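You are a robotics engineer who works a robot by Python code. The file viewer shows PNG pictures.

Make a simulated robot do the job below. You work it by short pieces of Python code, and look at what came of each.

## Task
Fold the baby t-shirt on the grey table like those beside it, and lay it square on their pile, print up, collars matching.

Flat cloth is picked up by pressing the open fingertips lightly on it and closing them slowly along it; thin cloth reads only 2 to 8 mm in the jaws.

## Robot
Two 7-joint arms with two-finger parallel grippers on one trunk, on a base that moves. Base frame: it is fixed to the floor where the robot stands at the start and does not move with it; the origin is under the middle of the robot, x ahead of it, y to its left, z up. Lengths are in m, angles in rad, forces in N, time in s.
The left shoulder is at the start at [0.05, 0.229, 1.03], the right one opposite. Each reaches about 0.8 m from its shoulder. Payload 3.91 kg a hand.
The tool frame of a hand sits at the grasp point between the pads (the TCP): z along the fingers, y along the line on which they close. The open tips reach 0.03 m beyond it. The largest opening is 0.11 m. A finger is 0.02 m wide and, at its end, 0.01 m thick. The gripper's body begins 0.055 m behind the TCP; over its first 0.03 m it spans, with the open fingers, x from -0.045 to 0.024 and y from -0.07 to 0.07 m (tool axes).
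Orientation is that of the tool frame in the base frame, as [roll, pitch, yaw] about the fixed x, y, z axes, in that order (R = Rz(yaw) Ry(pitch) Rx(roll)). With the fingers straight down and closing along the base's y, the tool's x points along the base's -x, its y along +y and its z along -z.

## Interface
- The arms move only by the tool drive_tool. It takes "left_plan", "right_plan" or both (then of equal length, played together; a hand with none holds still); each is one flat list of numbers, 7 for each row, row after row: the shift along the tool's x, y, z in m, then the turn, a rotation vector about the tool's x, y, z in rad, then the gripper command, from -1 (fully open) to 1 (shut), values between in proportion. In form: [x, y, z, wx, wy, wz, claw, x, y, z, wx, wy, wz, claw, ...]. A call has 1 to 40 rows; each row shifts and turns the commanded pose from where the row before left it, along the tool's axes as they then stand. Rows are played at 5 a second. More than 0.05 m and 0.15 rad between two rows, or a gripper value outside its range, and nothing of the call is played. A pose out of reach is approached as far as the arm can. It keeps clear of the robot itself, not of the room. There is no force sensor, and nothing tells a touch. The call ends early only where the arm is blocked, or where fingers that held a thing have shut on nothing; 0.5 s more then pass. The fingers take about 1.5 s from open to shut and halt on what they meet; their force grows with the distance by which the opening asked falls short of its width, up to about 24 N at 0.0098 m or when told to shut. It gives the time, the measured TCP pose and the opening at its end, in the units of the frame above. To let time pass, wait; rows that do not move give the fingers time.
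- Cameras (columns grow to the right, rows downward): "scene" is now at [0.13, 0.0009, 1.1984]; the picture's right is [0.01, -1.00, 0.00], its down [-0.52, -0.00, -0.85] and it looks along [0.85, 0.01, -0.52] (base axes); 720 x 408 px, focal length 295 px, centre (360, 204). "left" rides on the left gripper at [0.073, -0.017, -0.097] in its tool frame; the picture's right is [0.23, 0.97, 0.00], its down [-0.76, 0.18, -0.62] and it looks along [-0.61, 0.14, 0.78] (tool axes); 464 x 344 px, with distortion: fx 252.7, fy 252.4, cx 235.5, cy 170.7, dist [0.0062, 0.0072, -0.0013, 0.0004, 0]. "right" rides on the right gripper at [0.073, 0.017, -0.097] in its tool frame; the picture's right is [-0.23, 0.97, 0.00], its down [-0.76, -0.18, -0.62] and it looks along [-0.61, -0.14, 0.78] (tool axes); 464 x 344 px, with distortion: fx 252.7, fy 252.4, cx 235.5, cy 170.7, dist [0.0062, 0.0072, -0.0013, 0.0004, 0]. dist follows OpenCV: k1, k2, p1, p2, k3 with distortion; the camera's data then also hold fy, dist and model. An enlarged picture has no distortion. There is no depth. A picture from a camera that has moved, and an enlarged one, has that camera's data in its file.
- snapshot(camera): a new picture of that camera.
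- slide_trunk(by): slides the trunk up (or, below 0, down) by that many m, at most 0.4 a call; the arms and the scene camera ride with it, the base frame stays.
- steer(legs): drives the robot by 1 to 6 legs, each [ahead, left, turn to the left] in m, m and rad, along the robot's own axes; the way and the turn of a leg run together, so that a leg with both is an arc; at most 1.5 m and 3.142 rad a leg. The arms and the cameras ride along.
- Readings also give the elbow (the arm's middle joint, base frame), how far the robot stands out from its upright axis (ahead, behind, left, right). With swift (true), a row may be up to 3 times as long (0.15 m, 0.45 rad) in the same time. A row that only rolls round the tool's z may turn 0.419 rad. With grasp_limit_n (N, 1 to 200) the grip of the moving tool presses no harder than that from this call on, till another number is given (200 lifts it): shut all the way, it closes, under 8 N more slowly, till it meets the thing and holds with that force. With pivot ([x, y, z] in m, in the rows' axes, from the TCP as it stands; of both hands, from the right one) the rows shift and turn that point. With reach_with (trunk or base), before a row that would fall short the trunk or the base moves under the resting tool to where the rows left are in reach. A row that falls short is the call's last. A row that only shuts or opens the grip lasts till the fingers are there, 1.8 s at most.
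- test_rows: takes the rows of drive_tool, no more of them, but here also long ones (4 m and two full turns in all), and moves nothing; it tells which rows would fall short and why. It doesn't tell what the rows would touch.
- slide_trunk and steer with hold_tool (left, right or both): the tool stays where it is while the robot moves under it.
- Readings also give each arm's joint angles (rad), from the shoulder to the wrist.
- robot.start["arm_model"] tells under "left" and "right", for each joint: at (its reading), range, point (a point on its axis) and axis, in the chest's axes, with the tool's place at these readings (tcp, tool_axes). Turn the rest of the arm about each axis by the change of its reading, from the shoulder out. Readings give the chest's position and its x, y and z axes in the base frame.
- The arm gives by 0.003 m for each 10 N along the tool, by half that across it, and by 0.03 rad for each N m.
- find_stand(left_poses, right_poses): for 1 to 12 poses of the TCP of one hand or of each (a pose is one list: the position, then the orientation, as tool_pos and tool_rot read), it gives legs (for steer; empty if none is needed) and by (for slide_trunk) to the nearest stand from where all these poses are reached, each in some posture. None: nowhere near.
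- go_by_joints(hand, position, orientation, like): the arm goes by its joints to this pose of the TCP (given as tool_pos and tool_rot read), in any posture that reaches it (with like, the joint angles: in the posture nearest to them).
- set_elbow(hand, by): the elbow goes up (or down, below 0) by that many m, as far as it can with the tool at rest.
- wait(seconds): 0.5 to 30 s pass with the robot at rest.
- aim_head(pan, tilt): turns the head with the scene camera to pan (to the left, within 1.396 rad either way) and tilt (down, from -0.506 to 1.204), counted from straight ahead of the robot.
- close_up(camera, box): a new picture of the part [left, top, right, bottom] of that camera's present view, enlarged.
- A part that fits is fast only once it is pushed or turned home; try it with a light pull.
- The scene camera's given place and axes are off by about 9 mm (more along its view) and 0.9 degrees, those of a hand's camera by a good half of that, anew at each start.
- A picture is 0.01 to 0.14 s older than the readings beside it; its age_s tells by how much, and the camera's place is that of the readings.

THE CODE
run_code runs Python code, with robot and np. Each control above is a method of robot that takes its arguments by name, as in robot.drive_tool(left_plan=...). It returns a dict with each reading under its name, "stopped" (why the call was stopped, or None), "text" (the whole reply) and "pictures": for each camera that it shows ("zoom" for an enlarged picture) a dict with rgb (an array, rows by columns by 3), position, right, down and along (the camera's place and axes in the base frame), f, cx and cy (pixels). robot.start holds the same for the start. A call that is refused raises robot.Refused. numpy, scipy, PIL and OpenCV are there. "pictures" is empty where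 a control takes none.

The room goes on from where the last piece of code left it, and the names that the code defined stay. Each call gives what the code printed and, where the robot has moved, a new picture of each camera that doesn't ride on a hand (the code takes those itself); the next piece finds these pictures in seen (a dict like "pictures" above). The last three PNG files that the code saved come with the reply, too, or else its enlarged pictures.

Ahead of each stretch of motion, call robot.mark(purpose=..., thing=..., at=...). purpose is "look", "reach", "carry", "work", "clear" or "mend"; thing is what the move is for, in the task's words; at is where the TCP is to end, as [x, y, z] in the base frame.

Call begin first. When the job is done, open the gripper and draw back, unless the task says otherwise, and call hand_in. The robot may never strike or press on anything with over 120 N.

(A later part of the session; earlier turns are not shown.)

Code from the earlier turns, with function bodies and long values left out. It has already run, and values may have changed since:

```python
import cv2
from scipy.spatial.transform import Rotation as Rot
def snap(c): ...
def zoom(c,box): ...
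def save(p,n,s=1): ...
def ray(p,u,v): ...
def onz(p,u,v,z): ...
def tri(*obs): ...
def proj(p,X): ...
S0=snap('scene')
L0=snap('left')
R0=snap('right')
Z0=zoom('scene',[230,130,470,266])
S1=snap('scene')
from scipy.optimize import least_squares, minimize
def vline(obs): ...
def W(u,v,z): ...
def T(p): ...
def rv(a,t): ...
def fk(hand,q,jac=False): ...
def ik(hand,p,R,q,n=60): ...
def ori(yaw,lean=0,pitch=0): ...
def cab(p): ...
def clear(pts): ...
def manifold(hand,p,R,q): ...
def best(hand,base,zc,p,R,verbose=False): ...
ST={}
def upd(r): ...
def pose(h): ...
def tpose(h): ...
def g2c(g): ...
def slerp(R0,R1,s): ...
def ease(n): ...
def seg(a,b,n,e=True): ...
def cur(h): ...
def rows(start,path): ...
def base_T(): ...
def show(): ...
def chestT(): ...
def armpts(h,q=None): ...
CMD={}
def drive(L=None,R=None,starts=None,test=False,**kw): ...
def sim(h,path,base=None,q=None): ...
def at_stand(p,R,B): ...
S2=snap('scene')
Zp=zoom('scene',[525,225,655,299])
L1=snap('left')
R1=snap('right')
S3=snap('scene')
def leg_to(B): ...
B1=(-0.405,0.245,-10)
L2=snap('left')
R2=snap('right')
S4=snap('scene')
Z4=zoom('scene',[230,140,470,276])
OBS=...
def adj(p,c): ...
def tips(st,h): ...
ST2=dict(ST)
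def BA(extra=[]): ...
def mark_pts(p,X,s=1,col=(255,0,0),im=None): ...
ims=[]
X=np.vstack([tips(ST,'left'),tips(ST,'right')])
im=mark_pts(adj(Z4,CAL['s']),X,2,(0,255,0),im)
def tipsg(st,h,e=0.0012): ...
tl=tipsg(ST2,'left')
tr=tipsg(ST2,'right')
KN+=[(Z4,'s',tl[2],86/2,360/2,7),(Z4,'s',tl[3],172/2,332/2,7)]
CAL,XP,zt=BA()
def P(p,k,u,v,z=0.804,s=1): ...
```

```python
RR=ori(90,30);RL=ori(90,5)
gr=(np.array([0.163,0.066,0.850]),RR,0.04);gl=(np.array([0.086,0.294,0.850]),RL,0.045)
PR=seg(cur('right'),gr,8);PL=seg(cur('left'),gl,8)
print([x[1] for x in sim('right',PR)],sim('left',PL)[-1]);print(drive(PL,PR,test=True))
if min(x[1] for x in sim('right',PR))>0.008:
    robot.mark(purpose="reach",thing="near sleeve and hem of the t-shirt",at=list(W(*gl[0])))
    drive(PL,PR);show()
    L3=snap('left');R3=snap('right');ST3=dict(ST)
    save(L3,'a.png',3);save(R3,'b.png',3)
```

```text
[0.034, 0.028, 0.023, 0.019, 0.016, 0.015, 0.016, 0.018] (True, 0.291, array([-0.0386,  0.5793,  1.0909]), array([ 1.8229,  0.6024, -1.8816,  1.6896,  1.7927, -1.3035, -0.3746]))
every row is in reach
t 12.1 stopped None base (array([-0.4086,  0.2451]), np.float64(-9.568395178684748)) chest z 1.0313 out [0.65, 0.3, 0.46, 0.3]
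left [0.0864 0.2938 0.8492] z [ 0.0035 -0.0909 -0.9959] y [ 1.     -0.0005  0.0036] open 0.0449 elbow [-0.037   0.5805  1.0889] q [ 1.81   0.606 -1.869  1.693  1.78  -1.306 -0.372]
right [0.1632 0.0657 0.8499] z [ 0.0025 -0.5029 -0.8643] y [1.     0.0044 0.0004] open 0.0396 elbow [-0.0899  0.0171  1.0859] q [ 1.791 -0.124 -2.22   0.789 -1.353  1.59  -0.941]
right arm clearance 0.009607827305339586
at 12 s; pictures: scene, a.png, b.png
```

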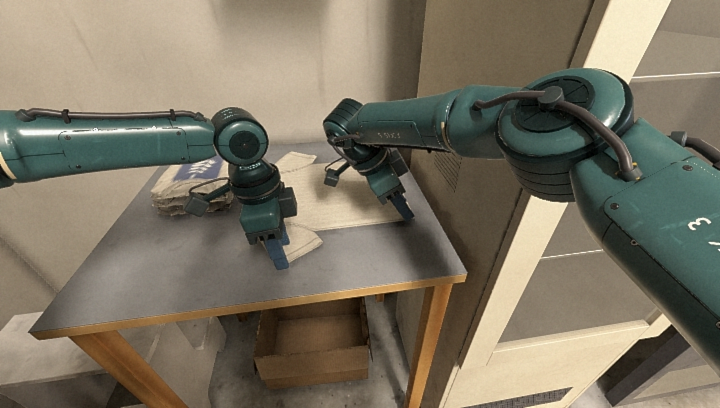

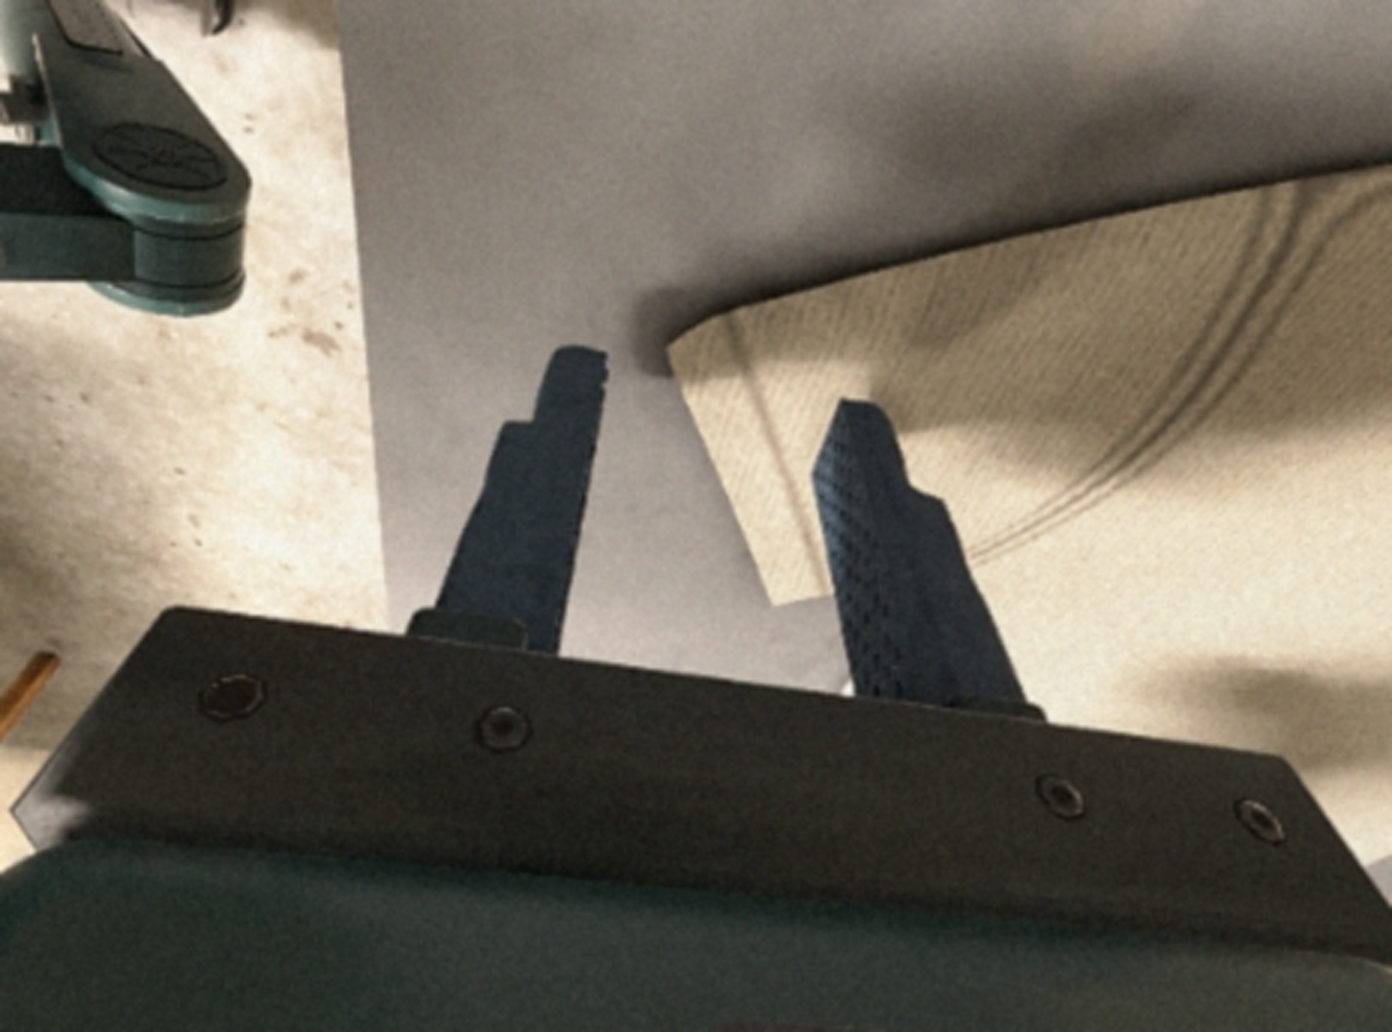

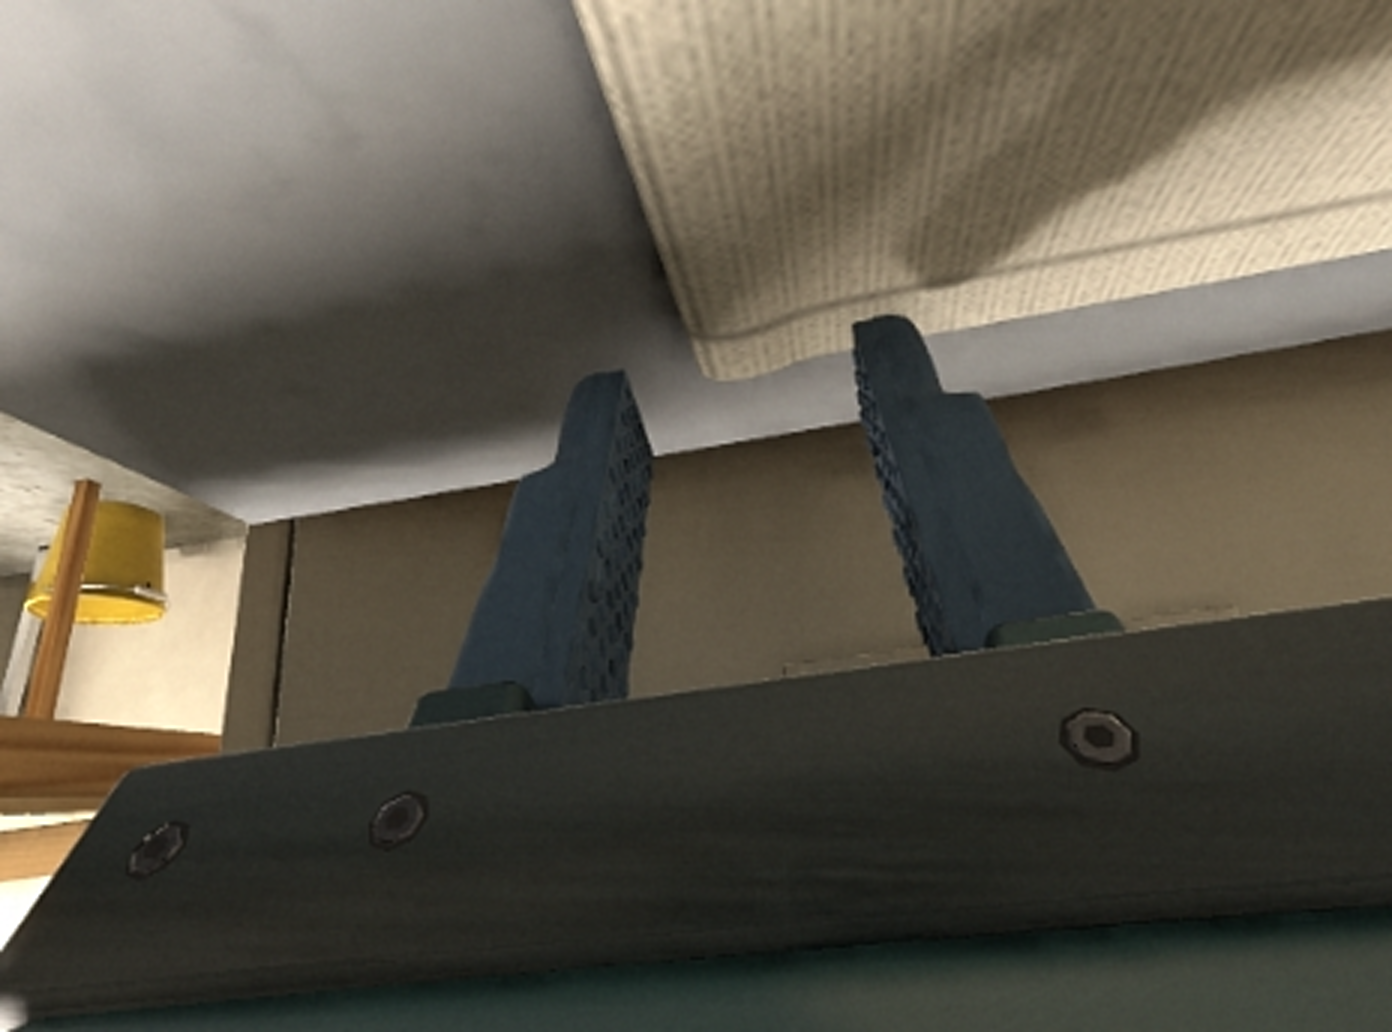

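```python
OBS['FR'].append((R3,'r',247/3,525/3));OBS['hemN'].append((R3,'r',706/3,377/3))
OBS['cuffNo'].append((L3,'l',666/3,348/3));OBS['cuffNi'].append((L3,'l',774/3,606/3));OBS['shN'].append((L3,'l',1283/3,183/3))
CAL,XP,zt=BA()
def Tri(*o): 
    x,e=tri(*[(adj(p,CAL[k]),u,v) for p,k,u,v in o]);return T(x),e
print('left only',Tri((L3,'l',666/3,348/3),(L2,'l',839/3,134/3),(L1,'l',376,125)),Tri((L3,'l',774/3,606/3),(L2,'l',875/3,329/3),(L1,'l',352.5,165)))
print('right only',Tri((R3,'r',247/3,525/3),(R2,'r',581/3,212/3),(R1,'r',258,77)),Tri((R3,'r',706/3,377/3),(R2,'r',1007/3,12/3),(R1,'r',391.5,55.5)))
gr=(np.array([0.163,0.066,0.835]),RR,0.04);gl=(np.array([0.087,0.293,0.834]),RL,0.045)
drive(seg(cur('left'),gl,4),seg(cur('right'),gr,4));show()
L4=snap('left');R4=snap('right')
save(zoom('left',[150,70,350,218]),'a.png');save(zoom('right',[150,70,350,218]),'b.png')
```

```text
zt 0.8018755230982164 sd 0.0014241400065116401 rms 0.702321147016576
{'s': array([ 0.0054, -0.0066,  0.0121,  0.009 , -0.0011, -0.0034]), 'l': array([-0.005 ,  0.0024,  0.0093, -0.0028, -0.0027, -0.007 ]), 'r': array([-0.0047, -0.0087, -0.0087, -0.0059,  0.0018,  0.003 ])}
FR [ 0.0062 -0.0065  0.8018]
FL [0.0172 0.6492 0.8018]
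BL [0.5793 0.6416 0.8019]
BR [ 0.5667 -0.0172  0.802 ]
hemN [0.1536 0.0352 0.8068]
cuffNi [0.1185 0.2247 0.8082]
cuffNo [0.0733 0.2987 0.8073]
hemF [0.4168 0.0308 0.8066]
legR [ 0.0378  0.0172 -0.0028]
cabF [ 0.003  -0.04    0.0032]
vent [ 0.1565 -0.0409  0.8606]
pitN [0.152  0.2395 0.8073]
shN [0.1723 0.3541 0.8083]
left only (array([0.0744, 0.2973, 0.8058]), [0.0007, 0.0004, 0.0005]) (array([0.1184, 0.2249, 0.8088]), [0.0007, 0.0006, 0.0009])
right only (array([ 0.0069, -0.005 ,  0.8025]), [0.0002, 0.0003, 0.0003]) (array([0.1535, 0.0351, 0.8071]), [0.0009, 0.0006, 0.0004])
t 13.3 stopped None base (array([-0.4086,  0.2451]), np.float64(-9.568395178684748)) chest z 1.0314 out [0.65, 0.3, 0.46, 0.3]
left [0.087  0.2931 0.835 ] z [-0.0015 -0.0799 -0.9968] y [ 1.      0.0011 -0.0016] open 0.0449 elbow [-0.0346  0.577   1.082 ] q [ 1.784  0.593 -1.878  1.681  1.759 -1.293 -0.367]
right [0.1632 0.0662 0.8354] z [-0.0013 -0.4969 -0.8678] y [ 1.     -0.005   0.0014] open 0.0396 elbow [-0.089   0.017   1.0781] q [ 1.763 -0.126 -2.224  0.778 -1.36   1.571 -0.927]
right arm clearance 0.009032273604711538
at 13 s; pictures: scene, a.png, b.png
```

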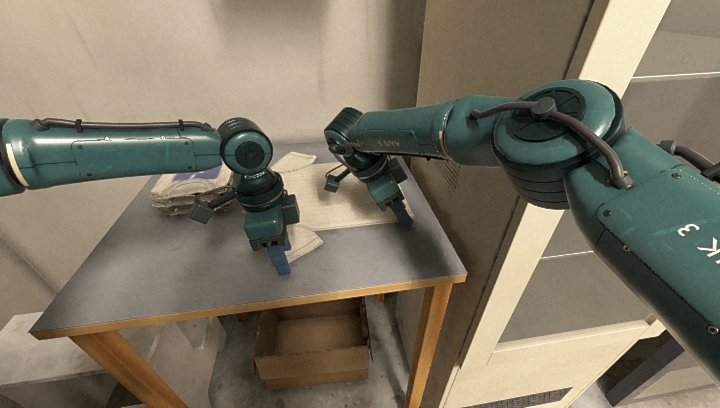

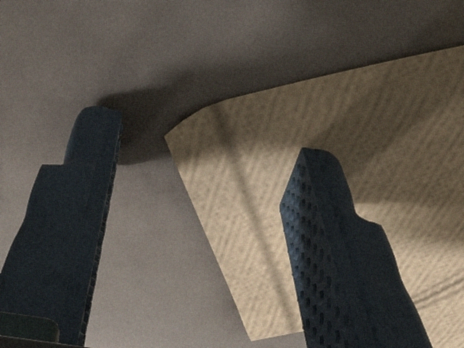

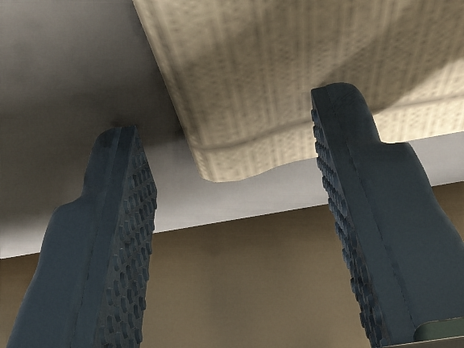

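```python
def here(h): return CMD[h]
def go(L=None,R=None,**kw): return drive(L,R,starts=dict(CMD),**kw)
def off(h,d=(0,0,0),R=None,g=None):
    p,R0,g0=CMD[h];return (p+np.array(d),R0 if R is None else R,g0 if g is None else g)
def both(n,bl=[130,50,370,228],br=[130,50,370,228]):
    a=zoom('left',bl);b=zoom('right',br);save(np.hstack([a['rgb'],b['rgb']]),n,1.5);return a,b
go(seg(here('left'),off('left',(0,0,-0.004)),2),seg(here('right'),off('right',(0,0,-0.003)),2));show()
both('a.png')
print(CMD['left'][0],CMD['right'][0])
```

```text
t 13.8 stopped None base (array([-0.4086,  0.2451]), np.float64(-9.568395178684748)) chest z 1.0315 out [0.64, 0.3, 0.46, 0.3]
left [0.0869 0.2931 0.8345] z [ 0.0035 -0.0799 -0.9968] y [ 1.     -0.0005  0.0036] open 0.0447 elbow [-0.0346  0.577   1.082 ] q [ 1.782  0.593 -1.88   1.682  1.752 -1.29  -0.365]
right [0.1627 0.0666 0.8351] z [ 0.0027 -0.4969 -0.8678] y [ 1.     -0.0045  0.0057] open 0.0396 elbow [-0.089   0.017   1.0781] q [ 1.763 -0.126 -2.225  0.784 -1.361  1.567 -0.922]
right arm clearance 0.009728793800644675
[0.087 0.293 0.83 ] [0.163 0.066 0.832]
at 14 s; pictures: scene, a.png
```

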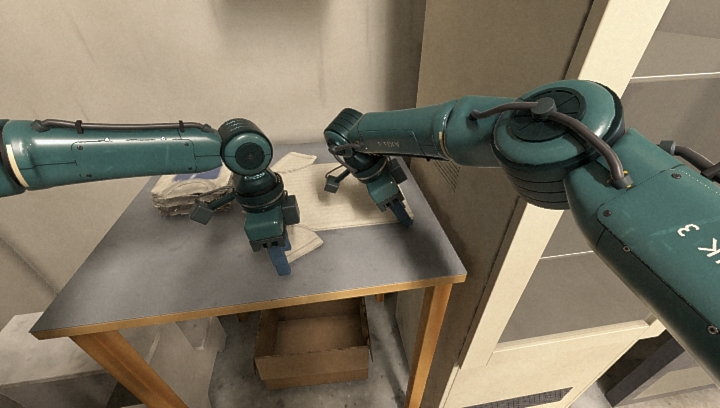

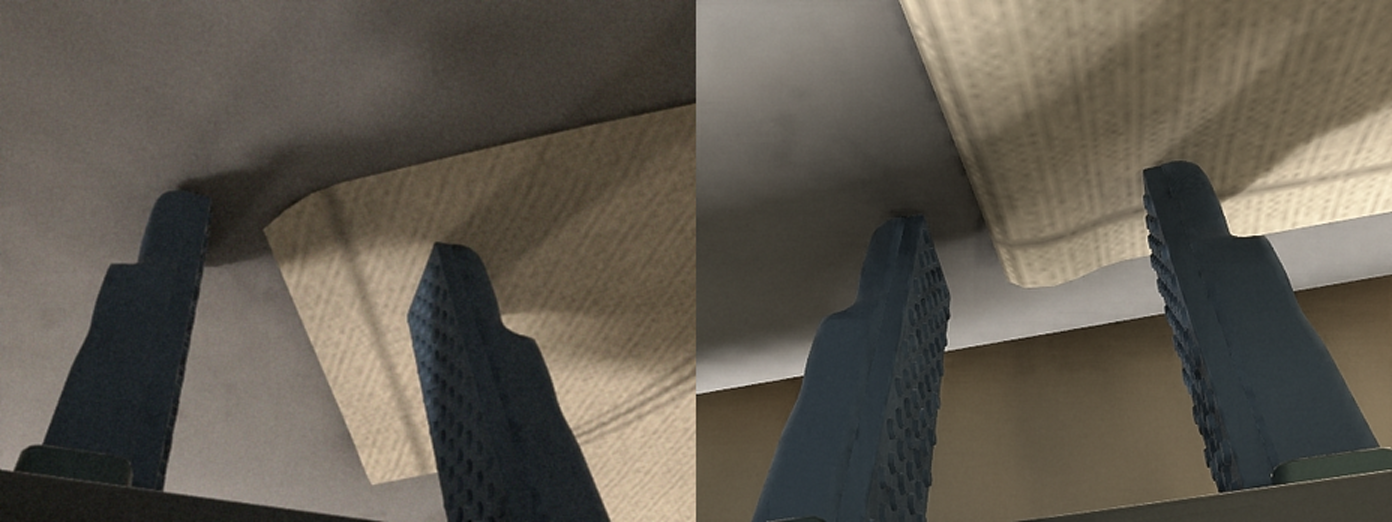

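```python
robot.mark(purpose="reach",thing="near sleeve and hem of the t-shirt",at=list(W(0.087,0.293,0.8345)))
a=off('left',(0,0,0.0025));b=off('right',(0,0,0.0015))
PL=[a]+seg(a,(a[0],a[1],0.0),7,False);PR=[b]+seg(b,(b[0],b[1],0.0),7,False)
go(PL,PR);show()
both('a.png');
```

```text
t 17.3 stopped None base (array([-0.4086,  0.2451]), np.float64(-9.568395178684748)) chest z 1.0313 out [0.64, 0.3, 0.46, 0.3]
left [0.0873 0.2927 0.8347] z [ 0.0034 -0.0829 -0.9966] y [ 1.     -0.0015  0.0036] open 0.0023 elbow [-0.0345  0.577   1.081 ] q [ 1.78   0.595 -1.876  1.684  1.752 -1.29  -0.367]
right [0.1625 0.067  0.8355] z [ 0.0007 -0.5004 -0.8658] y [ 1.     -0.004   0.0031] open 0.0032 elbow [-0.089   0.017   1.0781] q [ 1.765 -0.127 -2.225  0.782 -1.361  1.571 -0.922]
right arm clearance 0.009763023961152598
at 17 s; pictures: scene, a.png
```

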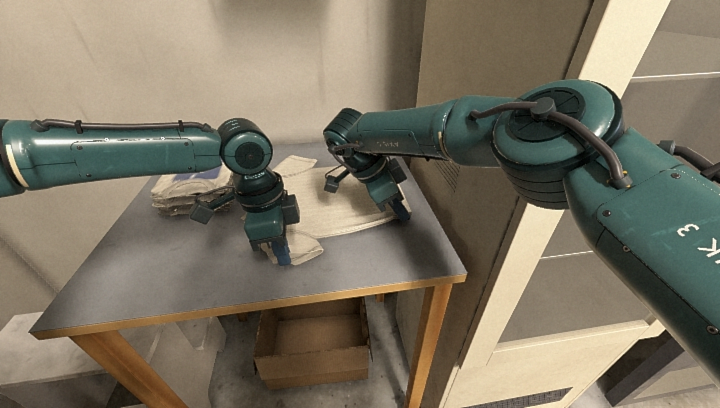

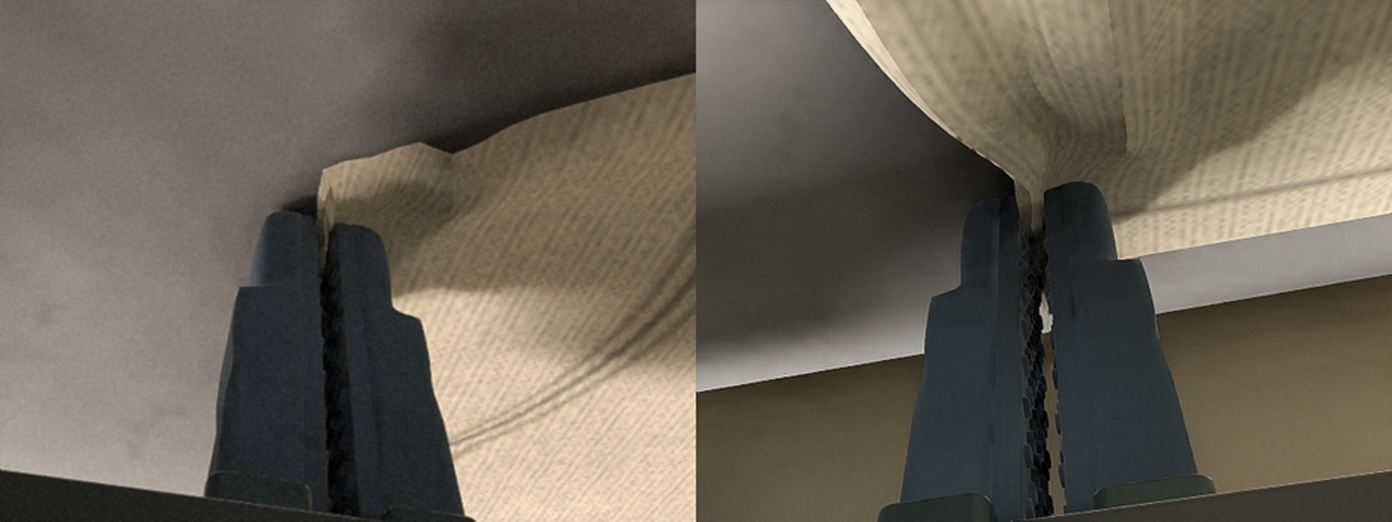

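```python
d1=np.array([-0.008,0,0.014]);d2=np.array([-0.132,0.038,0.018])
PL=seg(here('left'),off('left',d1),2,False)+seg(off('left',d1),off('left',d2),11)
PR=seg(here('right'),off('right',d1),2,False)+seg(off('right',d1),off('right',d2),11)
print([x[1] for x in sim('right',PR)],sim('left',PL)[-1]);print(go(PL,PR,test=True))
robot.mark(purpose="work",thing="t-shirt, drawn nearer by its near side",at=list(W(*PL[-1][0])))
go(PL,PR);show()
S5=snap('scene');Z5=zoom('scene',[200,150,470,303]);save(Z5,'a.png',2)
L5=snap('left');R5=snap('right');save(np.hstack([L5['rgb'],R5['rgb']]),'b.png',1.5)
```

```text
[0.007, 0.005, 0.004, 0.002, 0.001, 0.001, 0.001, 0.002, 0.004, 0.007, 0.009, 0.011, 0.013] (True, 0.328, array([-0.0736,  0.6416,  1.0961]), array([ 1.8918,  0.827 , -1.8922,  2.248 ,  1.6934, -1.2865, -0.0306]))
every row is in reach
t 20.4 stopped None base (array([-0.4086,  0.2451]), np.float64(-9.568395178684748)) chest z 1.0303 out [0.51, 0.3, 0.51, 0.3]
left [-0.0448  0.3316  0.8512] z [-0.0037 -0.0799 -0.9968] y [ 1.     -0.0011 -0.0036] open 0.0023 elbow [-0.073   0.6405  1.0991] q [ 1.909  0.822 -1.902  2.246  1.709 -1.286 -0.033]
right [0.0314 0.1047 0.8526] z [-0.002  -0.4969 -0.8678] y [ 1.     -0.0016 -0.0014] open 0.0032 elbow [-0.1098 -0.0339  1.143 ] q [ 1.976  0.052 -2.119  1.534 -1.325  1.58  -0.428]
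right arm clearance 0.00844620061445981
at 20 s; pictures: scene, a.png, b.png
```

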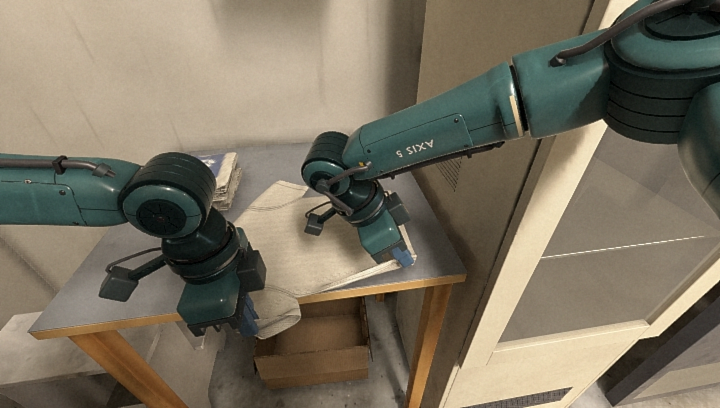

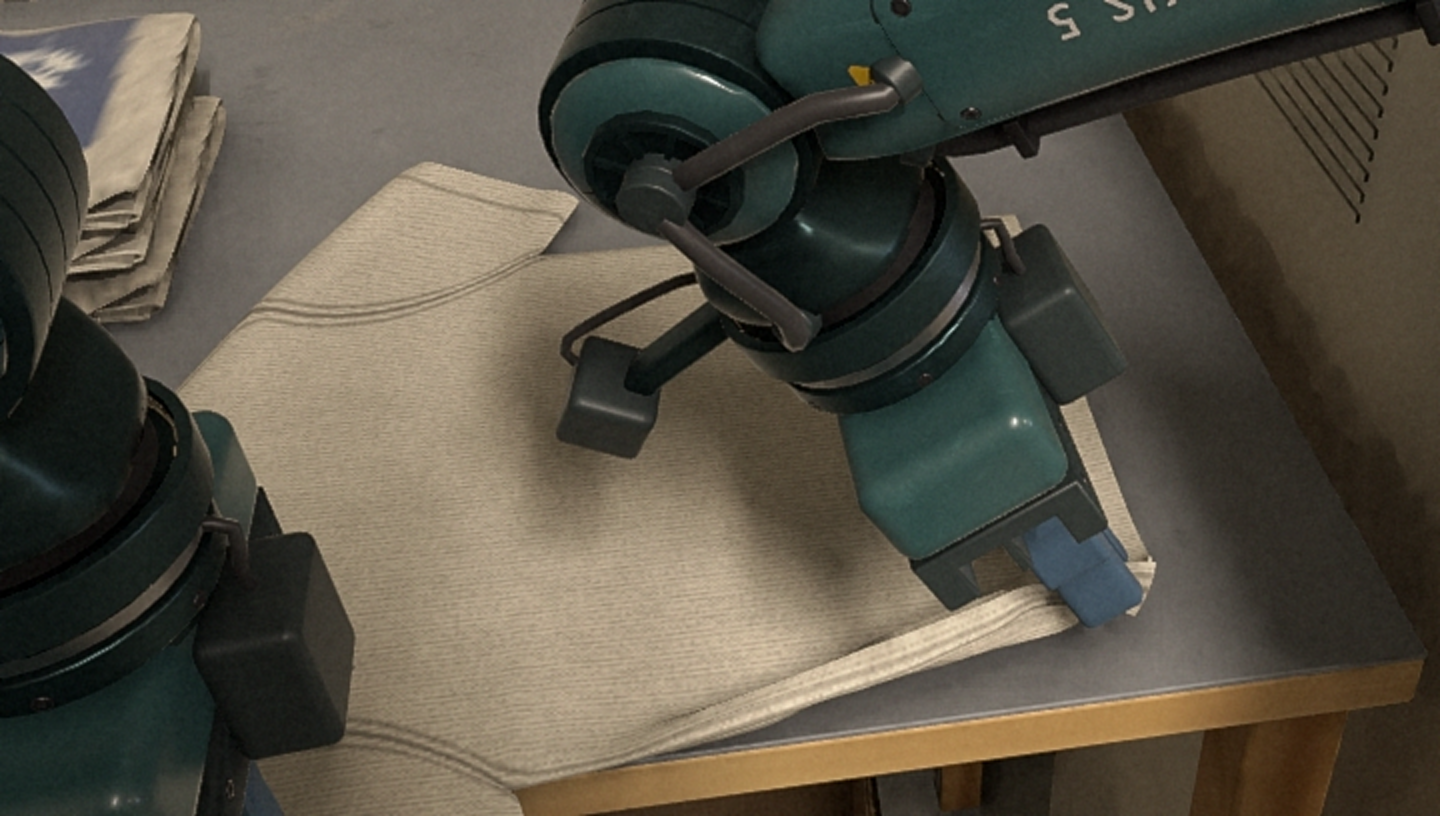

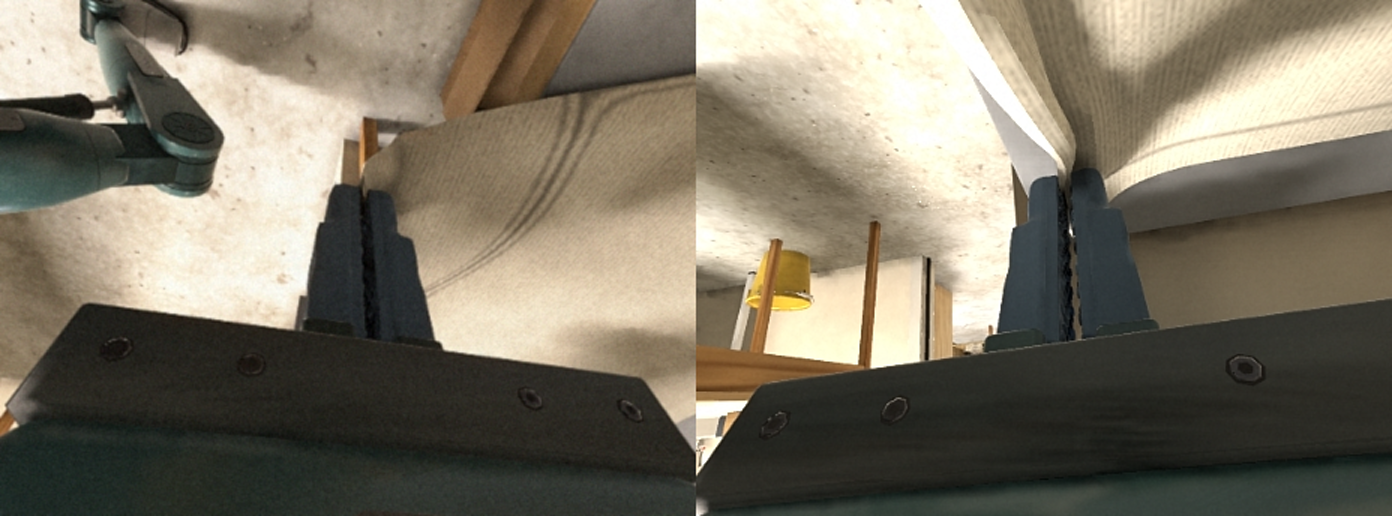

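```python
def P(p,k,u,v,z=0.8065,s=1): return T(onz(adj(p,CAL[k]),u/s,v/s,z))
for n,(u,v) in dict(cuffFo=(425,162),cuffFi=(578,198),pitF=(543,254),shF=(253,308),hemF=(1016,215),pitN=(512,790),hemmid=(1110,460)).items(): print(n,P(Z5,'s',u,v,s=2))
for n,(u,v) in dict(cuffFo=(368,68),cuffFi=(521,97),pitF=(489,143),shF=(220,188),sideF=(825,117),pitN=(503,546)).items(): print('before',n,P(Z4,'s',u,v,s=2))
print('pile',P(Z5,'s',150,320,0.804,2),P(Z5,'s',222,100,0.815,2),P(Z5,'s',195,15,0.857,2))
print('shN',P(L5,'l',575/1.5,96/1.5,0.808))
save(zoom('scene',[360,230,440,290]),'a.png');save(zoom('right',[130,0,370,178]),'b.png',2)
```

```text
cuffFo [0.3544 0.315  0.8065]
cuffFi [0.3109 0.2464 0.8065]
pitF [0.2704 0.2622 0.8065]
shF [0.2542 0.3786 0.8065]
hemF [0.2616 0.059  0.8065]
pitN [0.0033 0.274  0.8065]
hemmid [0.1051 0.0646 0.8065]
before cuffFo [0.5089 0.2893 0.8065]
before cuffFi [0.4648 0.2184 0.8065]
before pitF [0.4235 0.2347 0.8065]
before shF [0.4058 0.3503 0.8065]
before sideF [0.4185 0.0831 0.8065]
before pitN [0.1526 0.2401 0.8065]
pile [0.2571 0.4199 0.804 ] [0.4159 0.4121 0.815 ] [0.4228 0.415  0.857 ]
shN [0.0203 0.3849 0.808 ]
at 20 s; pictures: a.png, b.png
```

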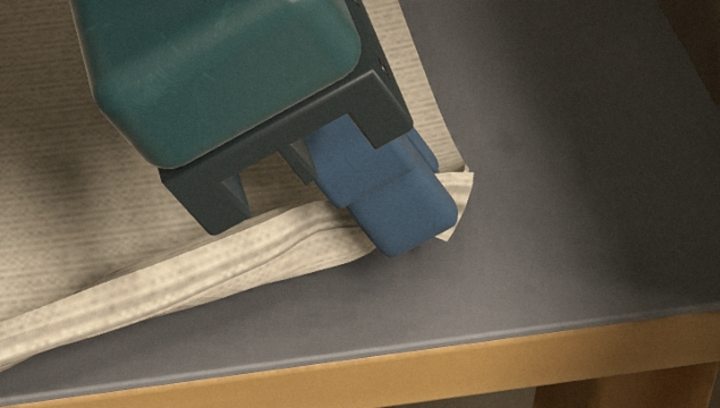

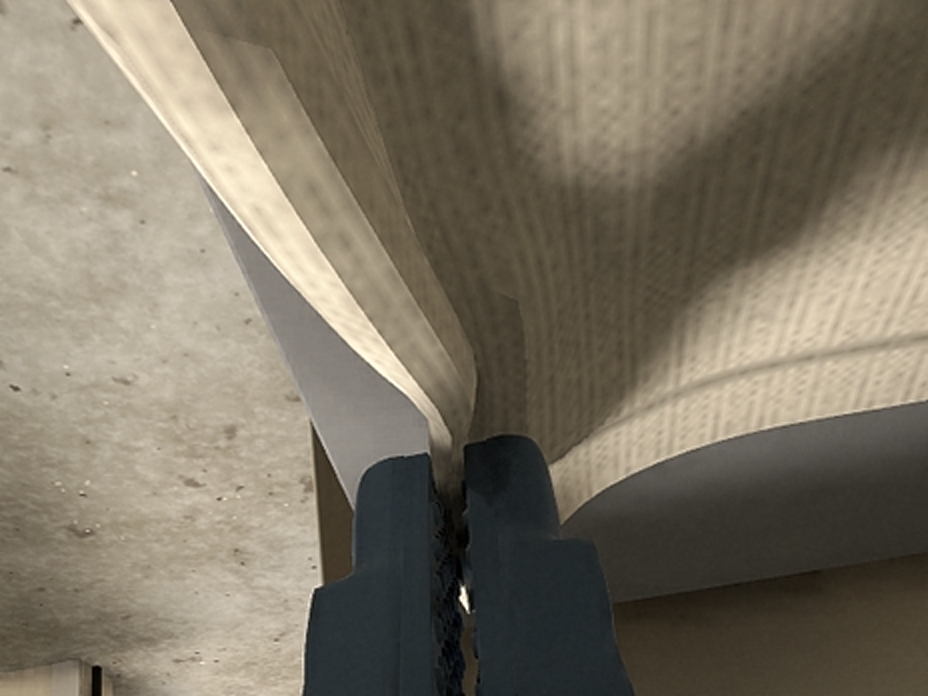

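```python
TIP={'left':np.array([0,0,0.03]),'right':np.array([0.006,0,0.03])}
def tip(h,c=None):
    c=c or CMD[h];return c[0]+c[1]@TIP[h]
def fromtip(h,t,R,g): return (np.array(t)-R@TIP[h],R,g)
tl0=tip('left');tr0=tip('right');print(tl0,tr0)
def arc(h,t0,t1,H,lean,p0,p1,n,yaw=90,g=0.0,lean1=None):
    out=[]
    for s in ease(n):
        a=np.pi*s;k=(1-np.cos(a))/2
        t=t0+(np.array(t1)-t0)*k+np.array([0,0,H*np.sin(a)])
        ln=lean if lean1 is None else lean+(lean1-lean)*s
        out.append(fromtip(h,t,ori(yaw,ln,p0+(p1-p0)*s),g))
    return out
PL=arc('left',tl0,(0.163,tl0[1]-0.008,0.820),0.072,5,0,-20,18)
PR=arc('right',tr0,(0.078,tr0[1]-0.006,0.820),0.014,30,0,-22,18)
print([x[1] for x in sim('right',PR)],sim('left',PL)[-1]);print(go(PL,PR,test=True))
print(PL[-1][0],PR[-1][0])
```

```text
[-0.045   0.3284  0.8206] [0.031  0.0942 0.8225]
[0.008, 0.008, 0.007, 0.006, 0.006, 0.005, 0.004, 0.004, 0.004, 0.004, 0.005, 0.007, 0.009, 0.011, 0.014, 0.016, 0.018, 0.02] (True, 0.32, array([-0.0127,  0.5035,  1.0549]), array([ 1.6716,  0.3525, -1.8383,  0.8558,  2.0754, -1.685 , -0.9103]))
every row is in reach
[0.1732 0.323  0.8481] [0.0889 0.098  0.8469]
at 20 s; pictures: scene
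```

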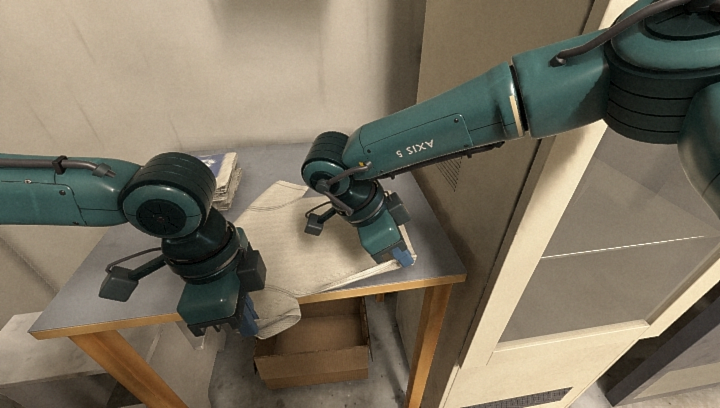

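```python
robot.mark(purpose="work",thing="near side of the t-shirt, folded in",at=list(W(*PL[-1][0])))
go(PL,PR);show()
S6=snap('scene');Z6=zoom('scene',[200,170,450,312]);save(Z6,'a.png',2)
L6=snap('left');R6=snap('right');save(np.hstack([L6['rgb'],R6['rgb']]),'b.png',1.6)
```

```text
t 24.5 stopped None base (array([-0.4086,  0.2451]), np.float64(-9.568395178684748)) chest z 1.03 out [0.68, 0.3, 0.39, 0.3]
left [0.1729 0.3235 0.8485] z [-0.3403 -0.0822 -0.9367] y [ 0.9399  0.0011 -0.3415] open 0.0023 elbow [-0.0124  0.5034  1.054 ] q [ 1.67   0.353 -1.829  0.857  2.065 -1.691 -0.908]
right [0.0888 0.0988 0.8467] z [-0.325  -0.4933 -0.8069] y [ 0.9288 -0.0056 -0.3706] open 0.0032 elbow [-0.0883  0.0264  1.073 ] q [ 1.749 -0.152 -2.135  0.813 -1.215  1.89  -1.002]
right arm clearance 0.01915802533367919
at 24 s; pictures: scene, a.png, b.png
```

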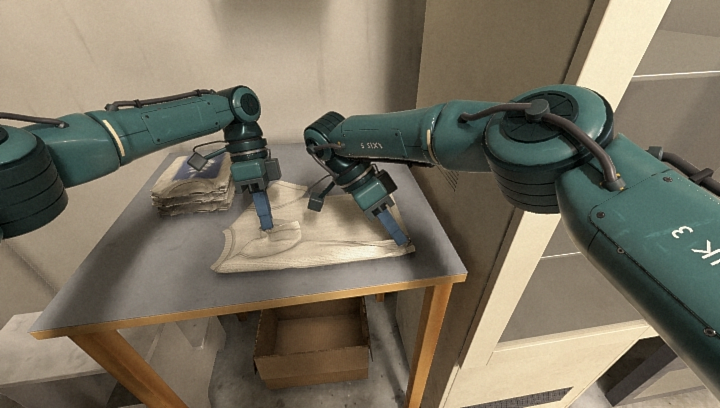

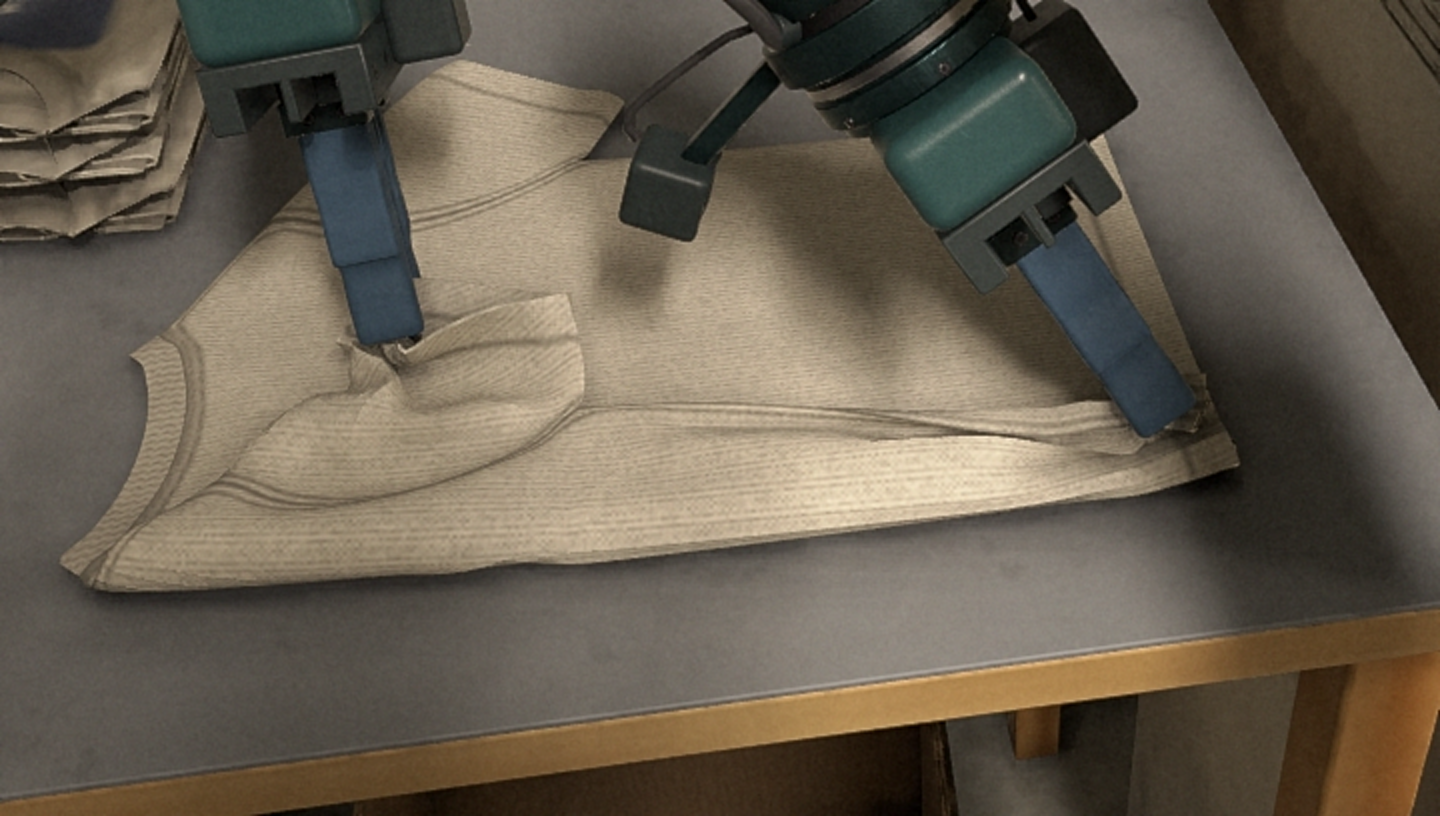

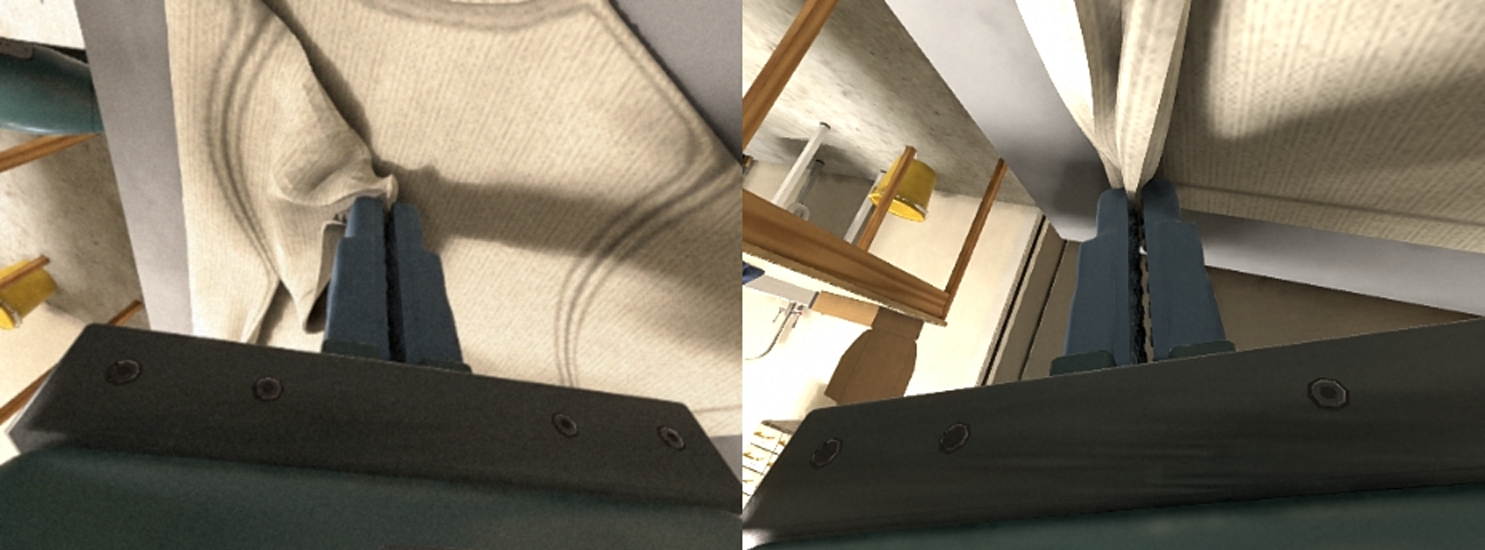

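```python
for n,(u,v) in dict(neckN=(62,563),neckF=(131,355),f0=(100,590),f1=(300,583),f2=(560,565),f3=(850,533),f4=(1130,497),f5=(1238,466),pitF=(585,160),hemF=(1104,135),cuffFo=(462,60)).items(): print(n,P(Z6,'s',u,v,0.8075,s=2))
for n,(u,v) in dict(pitN=(583,405),cuffNi=(568,295),shN=(228,478),e=(900,413)).items(): print(n,P(Z6,'s',u,v,0.815,s=2))
for u,v in[(168,5),(180,180),(192,335)]: print(P(L6,'l',u,v,0.809,1.6))
```

```text
neckN [0.089  0.4177 0.8075]
neckF [0.1815 0.4159 0.8075]
f0 [0.0763 0.4043 0.8075]
f1 [0.0685 0.347  0.8075]
f2 [0.0618 0.2721 0.8075]
f3 [0.0589 0.1865 0.8075]
f4 [0.0579 0.1005 0.8075]
f5 [0.0645 0.0641 0.8075]
pitF [0.268  0.2627 0.8075]
hemF [0.2469 0.0597 0.8075]
cuffFo [0.352  0.3137 0.8075]
pitN [0.1209 0.2639 0.815 ]
cuffNi [0.177  0.2685 0.815 ]
shN [0.1082 0.3713 0.815 ]
e [0.099  0.1648 0.815 ]
[0.0654 0.364  0.809 ]
[0.0609 0.2908 0.809 ]
[0.0549 0.1642 0.809 ]
at 24 s; pictures: none, as the robot has not moved
```

```python
robot.mark(purpose="clear",thing="near side of the t-shirt",at=list(W(*off('left',(0.03,0,0.004))[0])))
PL=seg(here('left'),off('left',(0.008,0.002,0.001),g=0.032),4,False);PR=seg(here('right'),off('right',(0.010,0,0.0),g=0.032),4,False)
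go(PL,PR);show()
Z7=zoom('scene',[200,170,450,312]);save(Z7,'a.png',2)
both('b.png',[110,20,390,228],[110,20,390,228]);
```

```text
t 25.7 stopped None base (array([-0.4086,  0.2451]), np.float64(-9.568395178684748)) chest z 1.03 out [0.68, 0.3, 0.38, 0.3]
left [0.1808 0.3254 0.8493] z [-0.345  -0.0822 -0.935 ] y [ 0.9382  0.0007 -0.3462] open 0.0319 elbow [-0.0117  0.4934  1.0519] q [ 1.66   0.321 -1.826  0.777  2.061 -1.717 -0.948]
right [0.0987 0.0989 0.8473] z [-0.3257 -0.4958 -0.805 ] y [ 0.9268  0.0011 -0.3757] open 0.0322 elbow [-0.0881  0.0373  1.0661] q [ 1.726 -0.19  -2.145  0.714 -1.23   1.908 -1.07 ]
right arm clearance 0.027738961027398618
at 26 s; pictures: scene, a.png, b.png
```

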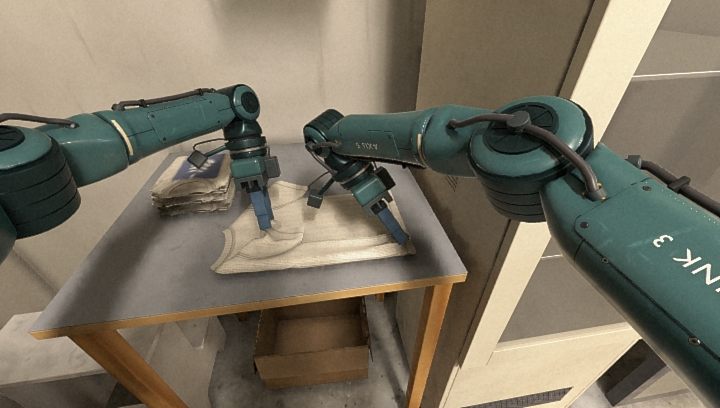

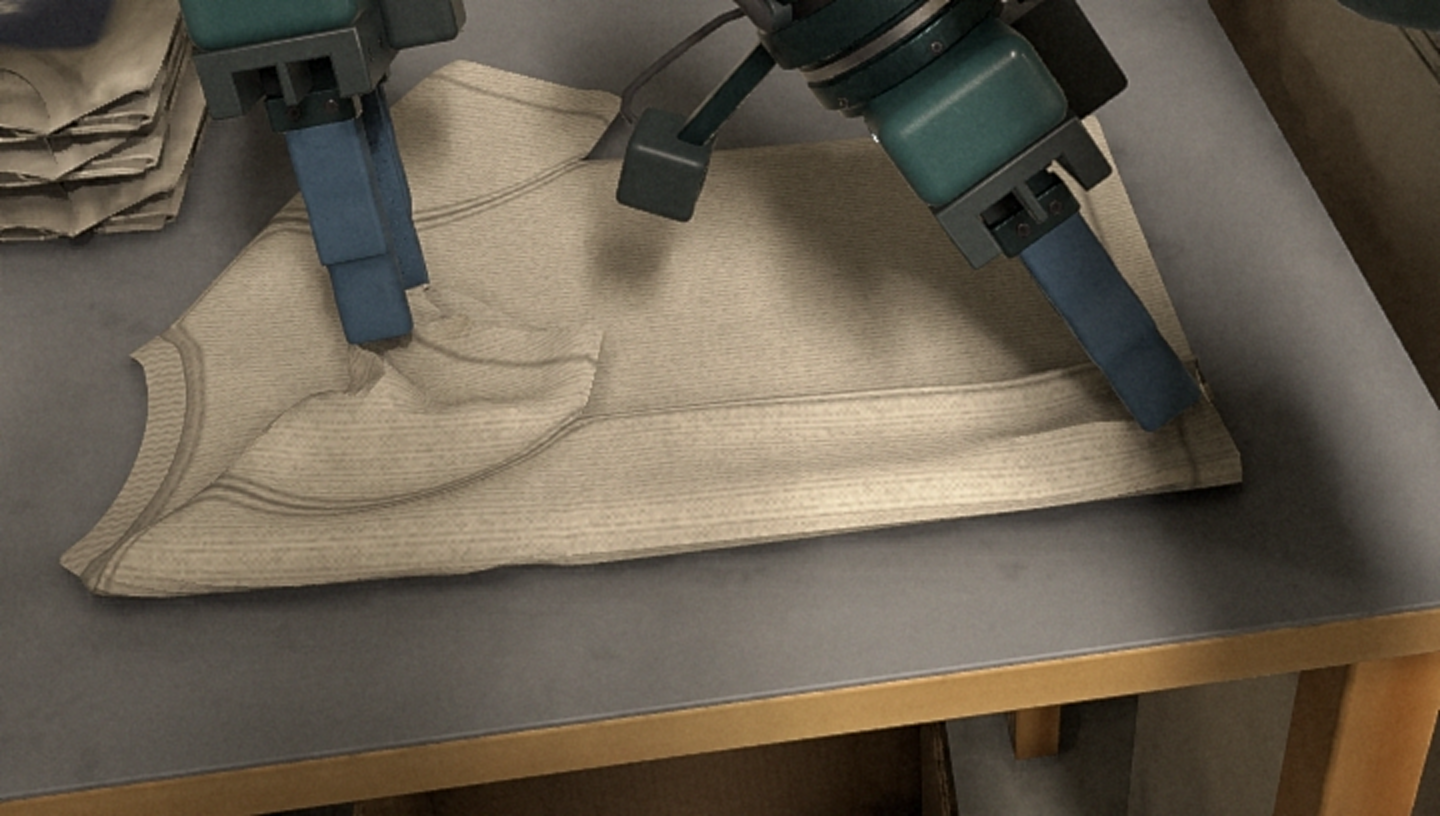

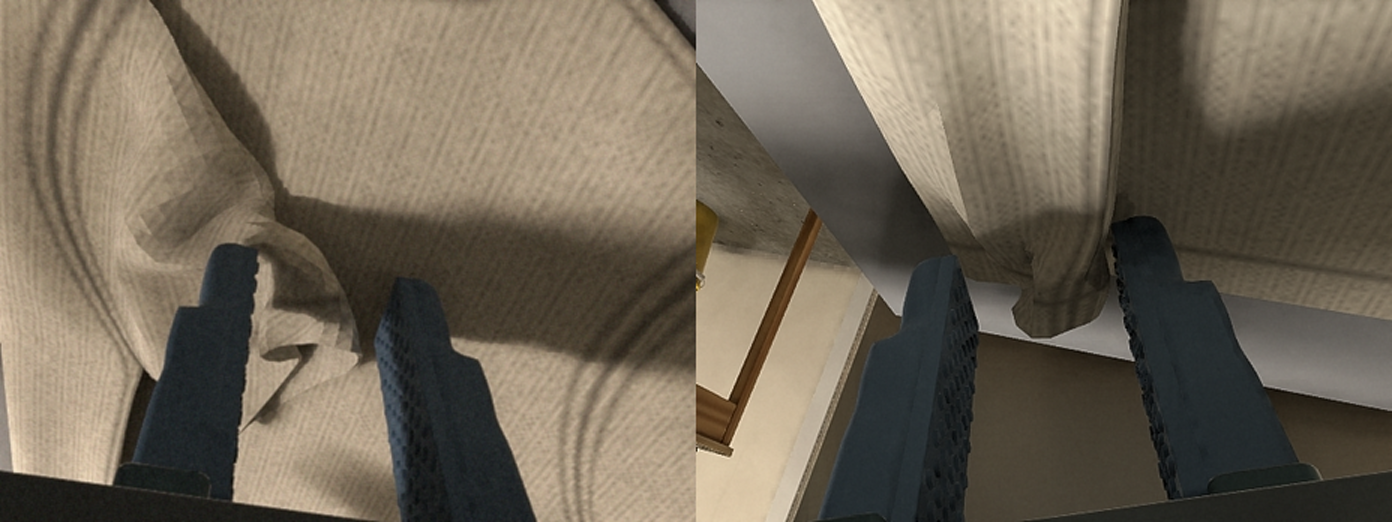

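```python
def body(p):
    x,y,h=ST['robot x, y, heading'];return Rot.from_euler('z',-h).as_matrix()@(np.array(p)-[x,y,0])
for u,v in[(5,5),(60,5),(100,40),(60,90),(185,30),(250,5),(5,100)]: print((u,v),body(onz(L5,u/1.5,v/1.5,0.0)),body(onz(L5,u/1.5,v/1.5,0.2)))
save(cv2.resize(L5['rgb'][:160,:220],None,fx=5,fy=5,interpolation=cv2.INTER_CUBIC),'a.png')
for B in [(-0.315,0.245,-10),(-0.31,0.26,-15),(-0.30,0.26,-20)]:
  for lean in (30,36):
    q=np.array(ST['right_joint angles'])
    g=fromtip('right',(0.2525,0.083,0.806),ori(90,lean),0)
    path=[g]+arc('right',tip('right',g),(0.185,0.083,0.82),0.018,lean,0,20,6)
    s=sim('right',path,B,q)
    g=fromtip('left',(0.34,0.305,0.806),ori(90,5),0)
    s2=sim('left',[g]+arc('left',tip('left',g),(0.10,0.305,0.82),0.07,5,0,25,6),B)
    print(B,lean,[(x[0],x[1]) for x in s],s[0][3][3],[x[0] for x in s2],s2[0][3][3],s2[-1][2],s2[-1][3])
```

```text
(5, 5) [-0.3194 -0.2253  0.    ] [-0.1848 -0.1303  0.2   ]
(60, 5) [-0.2132 -0.178   0.    ] [-0.1012 -0.093   0.2   ]
(100, 40) [-0.139  -0.2163  0.    ] [-0.0427 -0.1232  0.2   ]
(60, 90) [-0.2341 -0.3752  0.    ] [-0.1176 -0.2484  0.2   ]
(185, 30) [ 0.0345 -0.1199  0.    ] [ 0.094  -0.0473  0.2   ]
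(250, 5) [ 0.1567 -0.0179  0.    ] [0.1902 0.0331 0.2   ]
(5, 100) [-0.3622 -0.458   0.    ] [-0.2185 -0.3136  0.2   ]
(-0.315, 0.245, -10) 30 [(True, 0.002), (True, -0.009), (True, -0.027), (True, -0.046), (True, -0.059), (True, -0.063), (True, -0.063)] 0.7059989676283835 [True, True, True, True, True, True, True] 0.7480129967128284 [0.0329 0.6035 1.1269] [ 2.0073  0.6929 -2.0676  2.3538  1.1951 -1.2147  0.3159]
(-0.315, 0.245, -10) 36 [(True, 0.024), (True, 0.013), (True, -0.006), (True, -0.025), (True, -0.037), (True, -0.04), (True, -0.04)] 0.6189572087605416 [True, True, True, True, True, True, True] 0.7480129967128284 [0.0329 0.6035 1.1269] [ 2.0073  0.6929 -2.0676  2.3538  1.1951 -1.2147  0.3159]
(-0.31, 0.26, -15) 30 [(True, 0.023), (True, 0.009), (True, -0.013), (True, -0.035), (True, -0.046), (True, -0.048), (True, -0.048)] 0.5691944836937886 [True, True, True, True, True, True, True] 0.9472066663867924 [0.0624 0.6001 1.1247] [ 2.0146  0.7393 -2.0749  2.4133  1.1844 -1.2678  0.4041]
(-0.31, 0.26, -15) 36 [(False, 0.041), (True, 0.028), (True, 0.003), (True, -0.021), (True, -0.036), (True, -0.042), (True, -0.043)] 0.4614107985821677 [True, True, True, True, True, True, True] 0.9472066663867924 [0.0624 0.6001 1.1247] [ 2.0146  0.7393 -2.0749  2.4133  1.1844 -1.2678  0.4041]
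(-0.3, 0.26, -20) 30 [(False, 0.018), (True, 0.015), (True, -0.016), (True, -0.046), (True, -0.054), (True, -0.055), (True, -0.057)] 0.41812710628476796 [True, True, True, True, True, True, False] 1.1626349841180343 [0.0902 0.5976 1.1129] [ 2.0057  0.8518 -2.0707  2.4833  1.1584 -1.348   0.4679]
(-0.3, 0.26, -20) 36 [(False, 0.018), (False, 0.019), (True, -0.003), (True, -0.038), (True, -0.062), (True, -0.061), (True, -0.06)] 0.3435159514550661 [True, True, True, True, True, True, False] 1.1626349841180343 [0.0902 0.5976 1.1129] [ 2.0057  0.8518 -2.0707  2.4833  1.1584 -1.348   0.4679]
at 26 s; pictures: a.png
```

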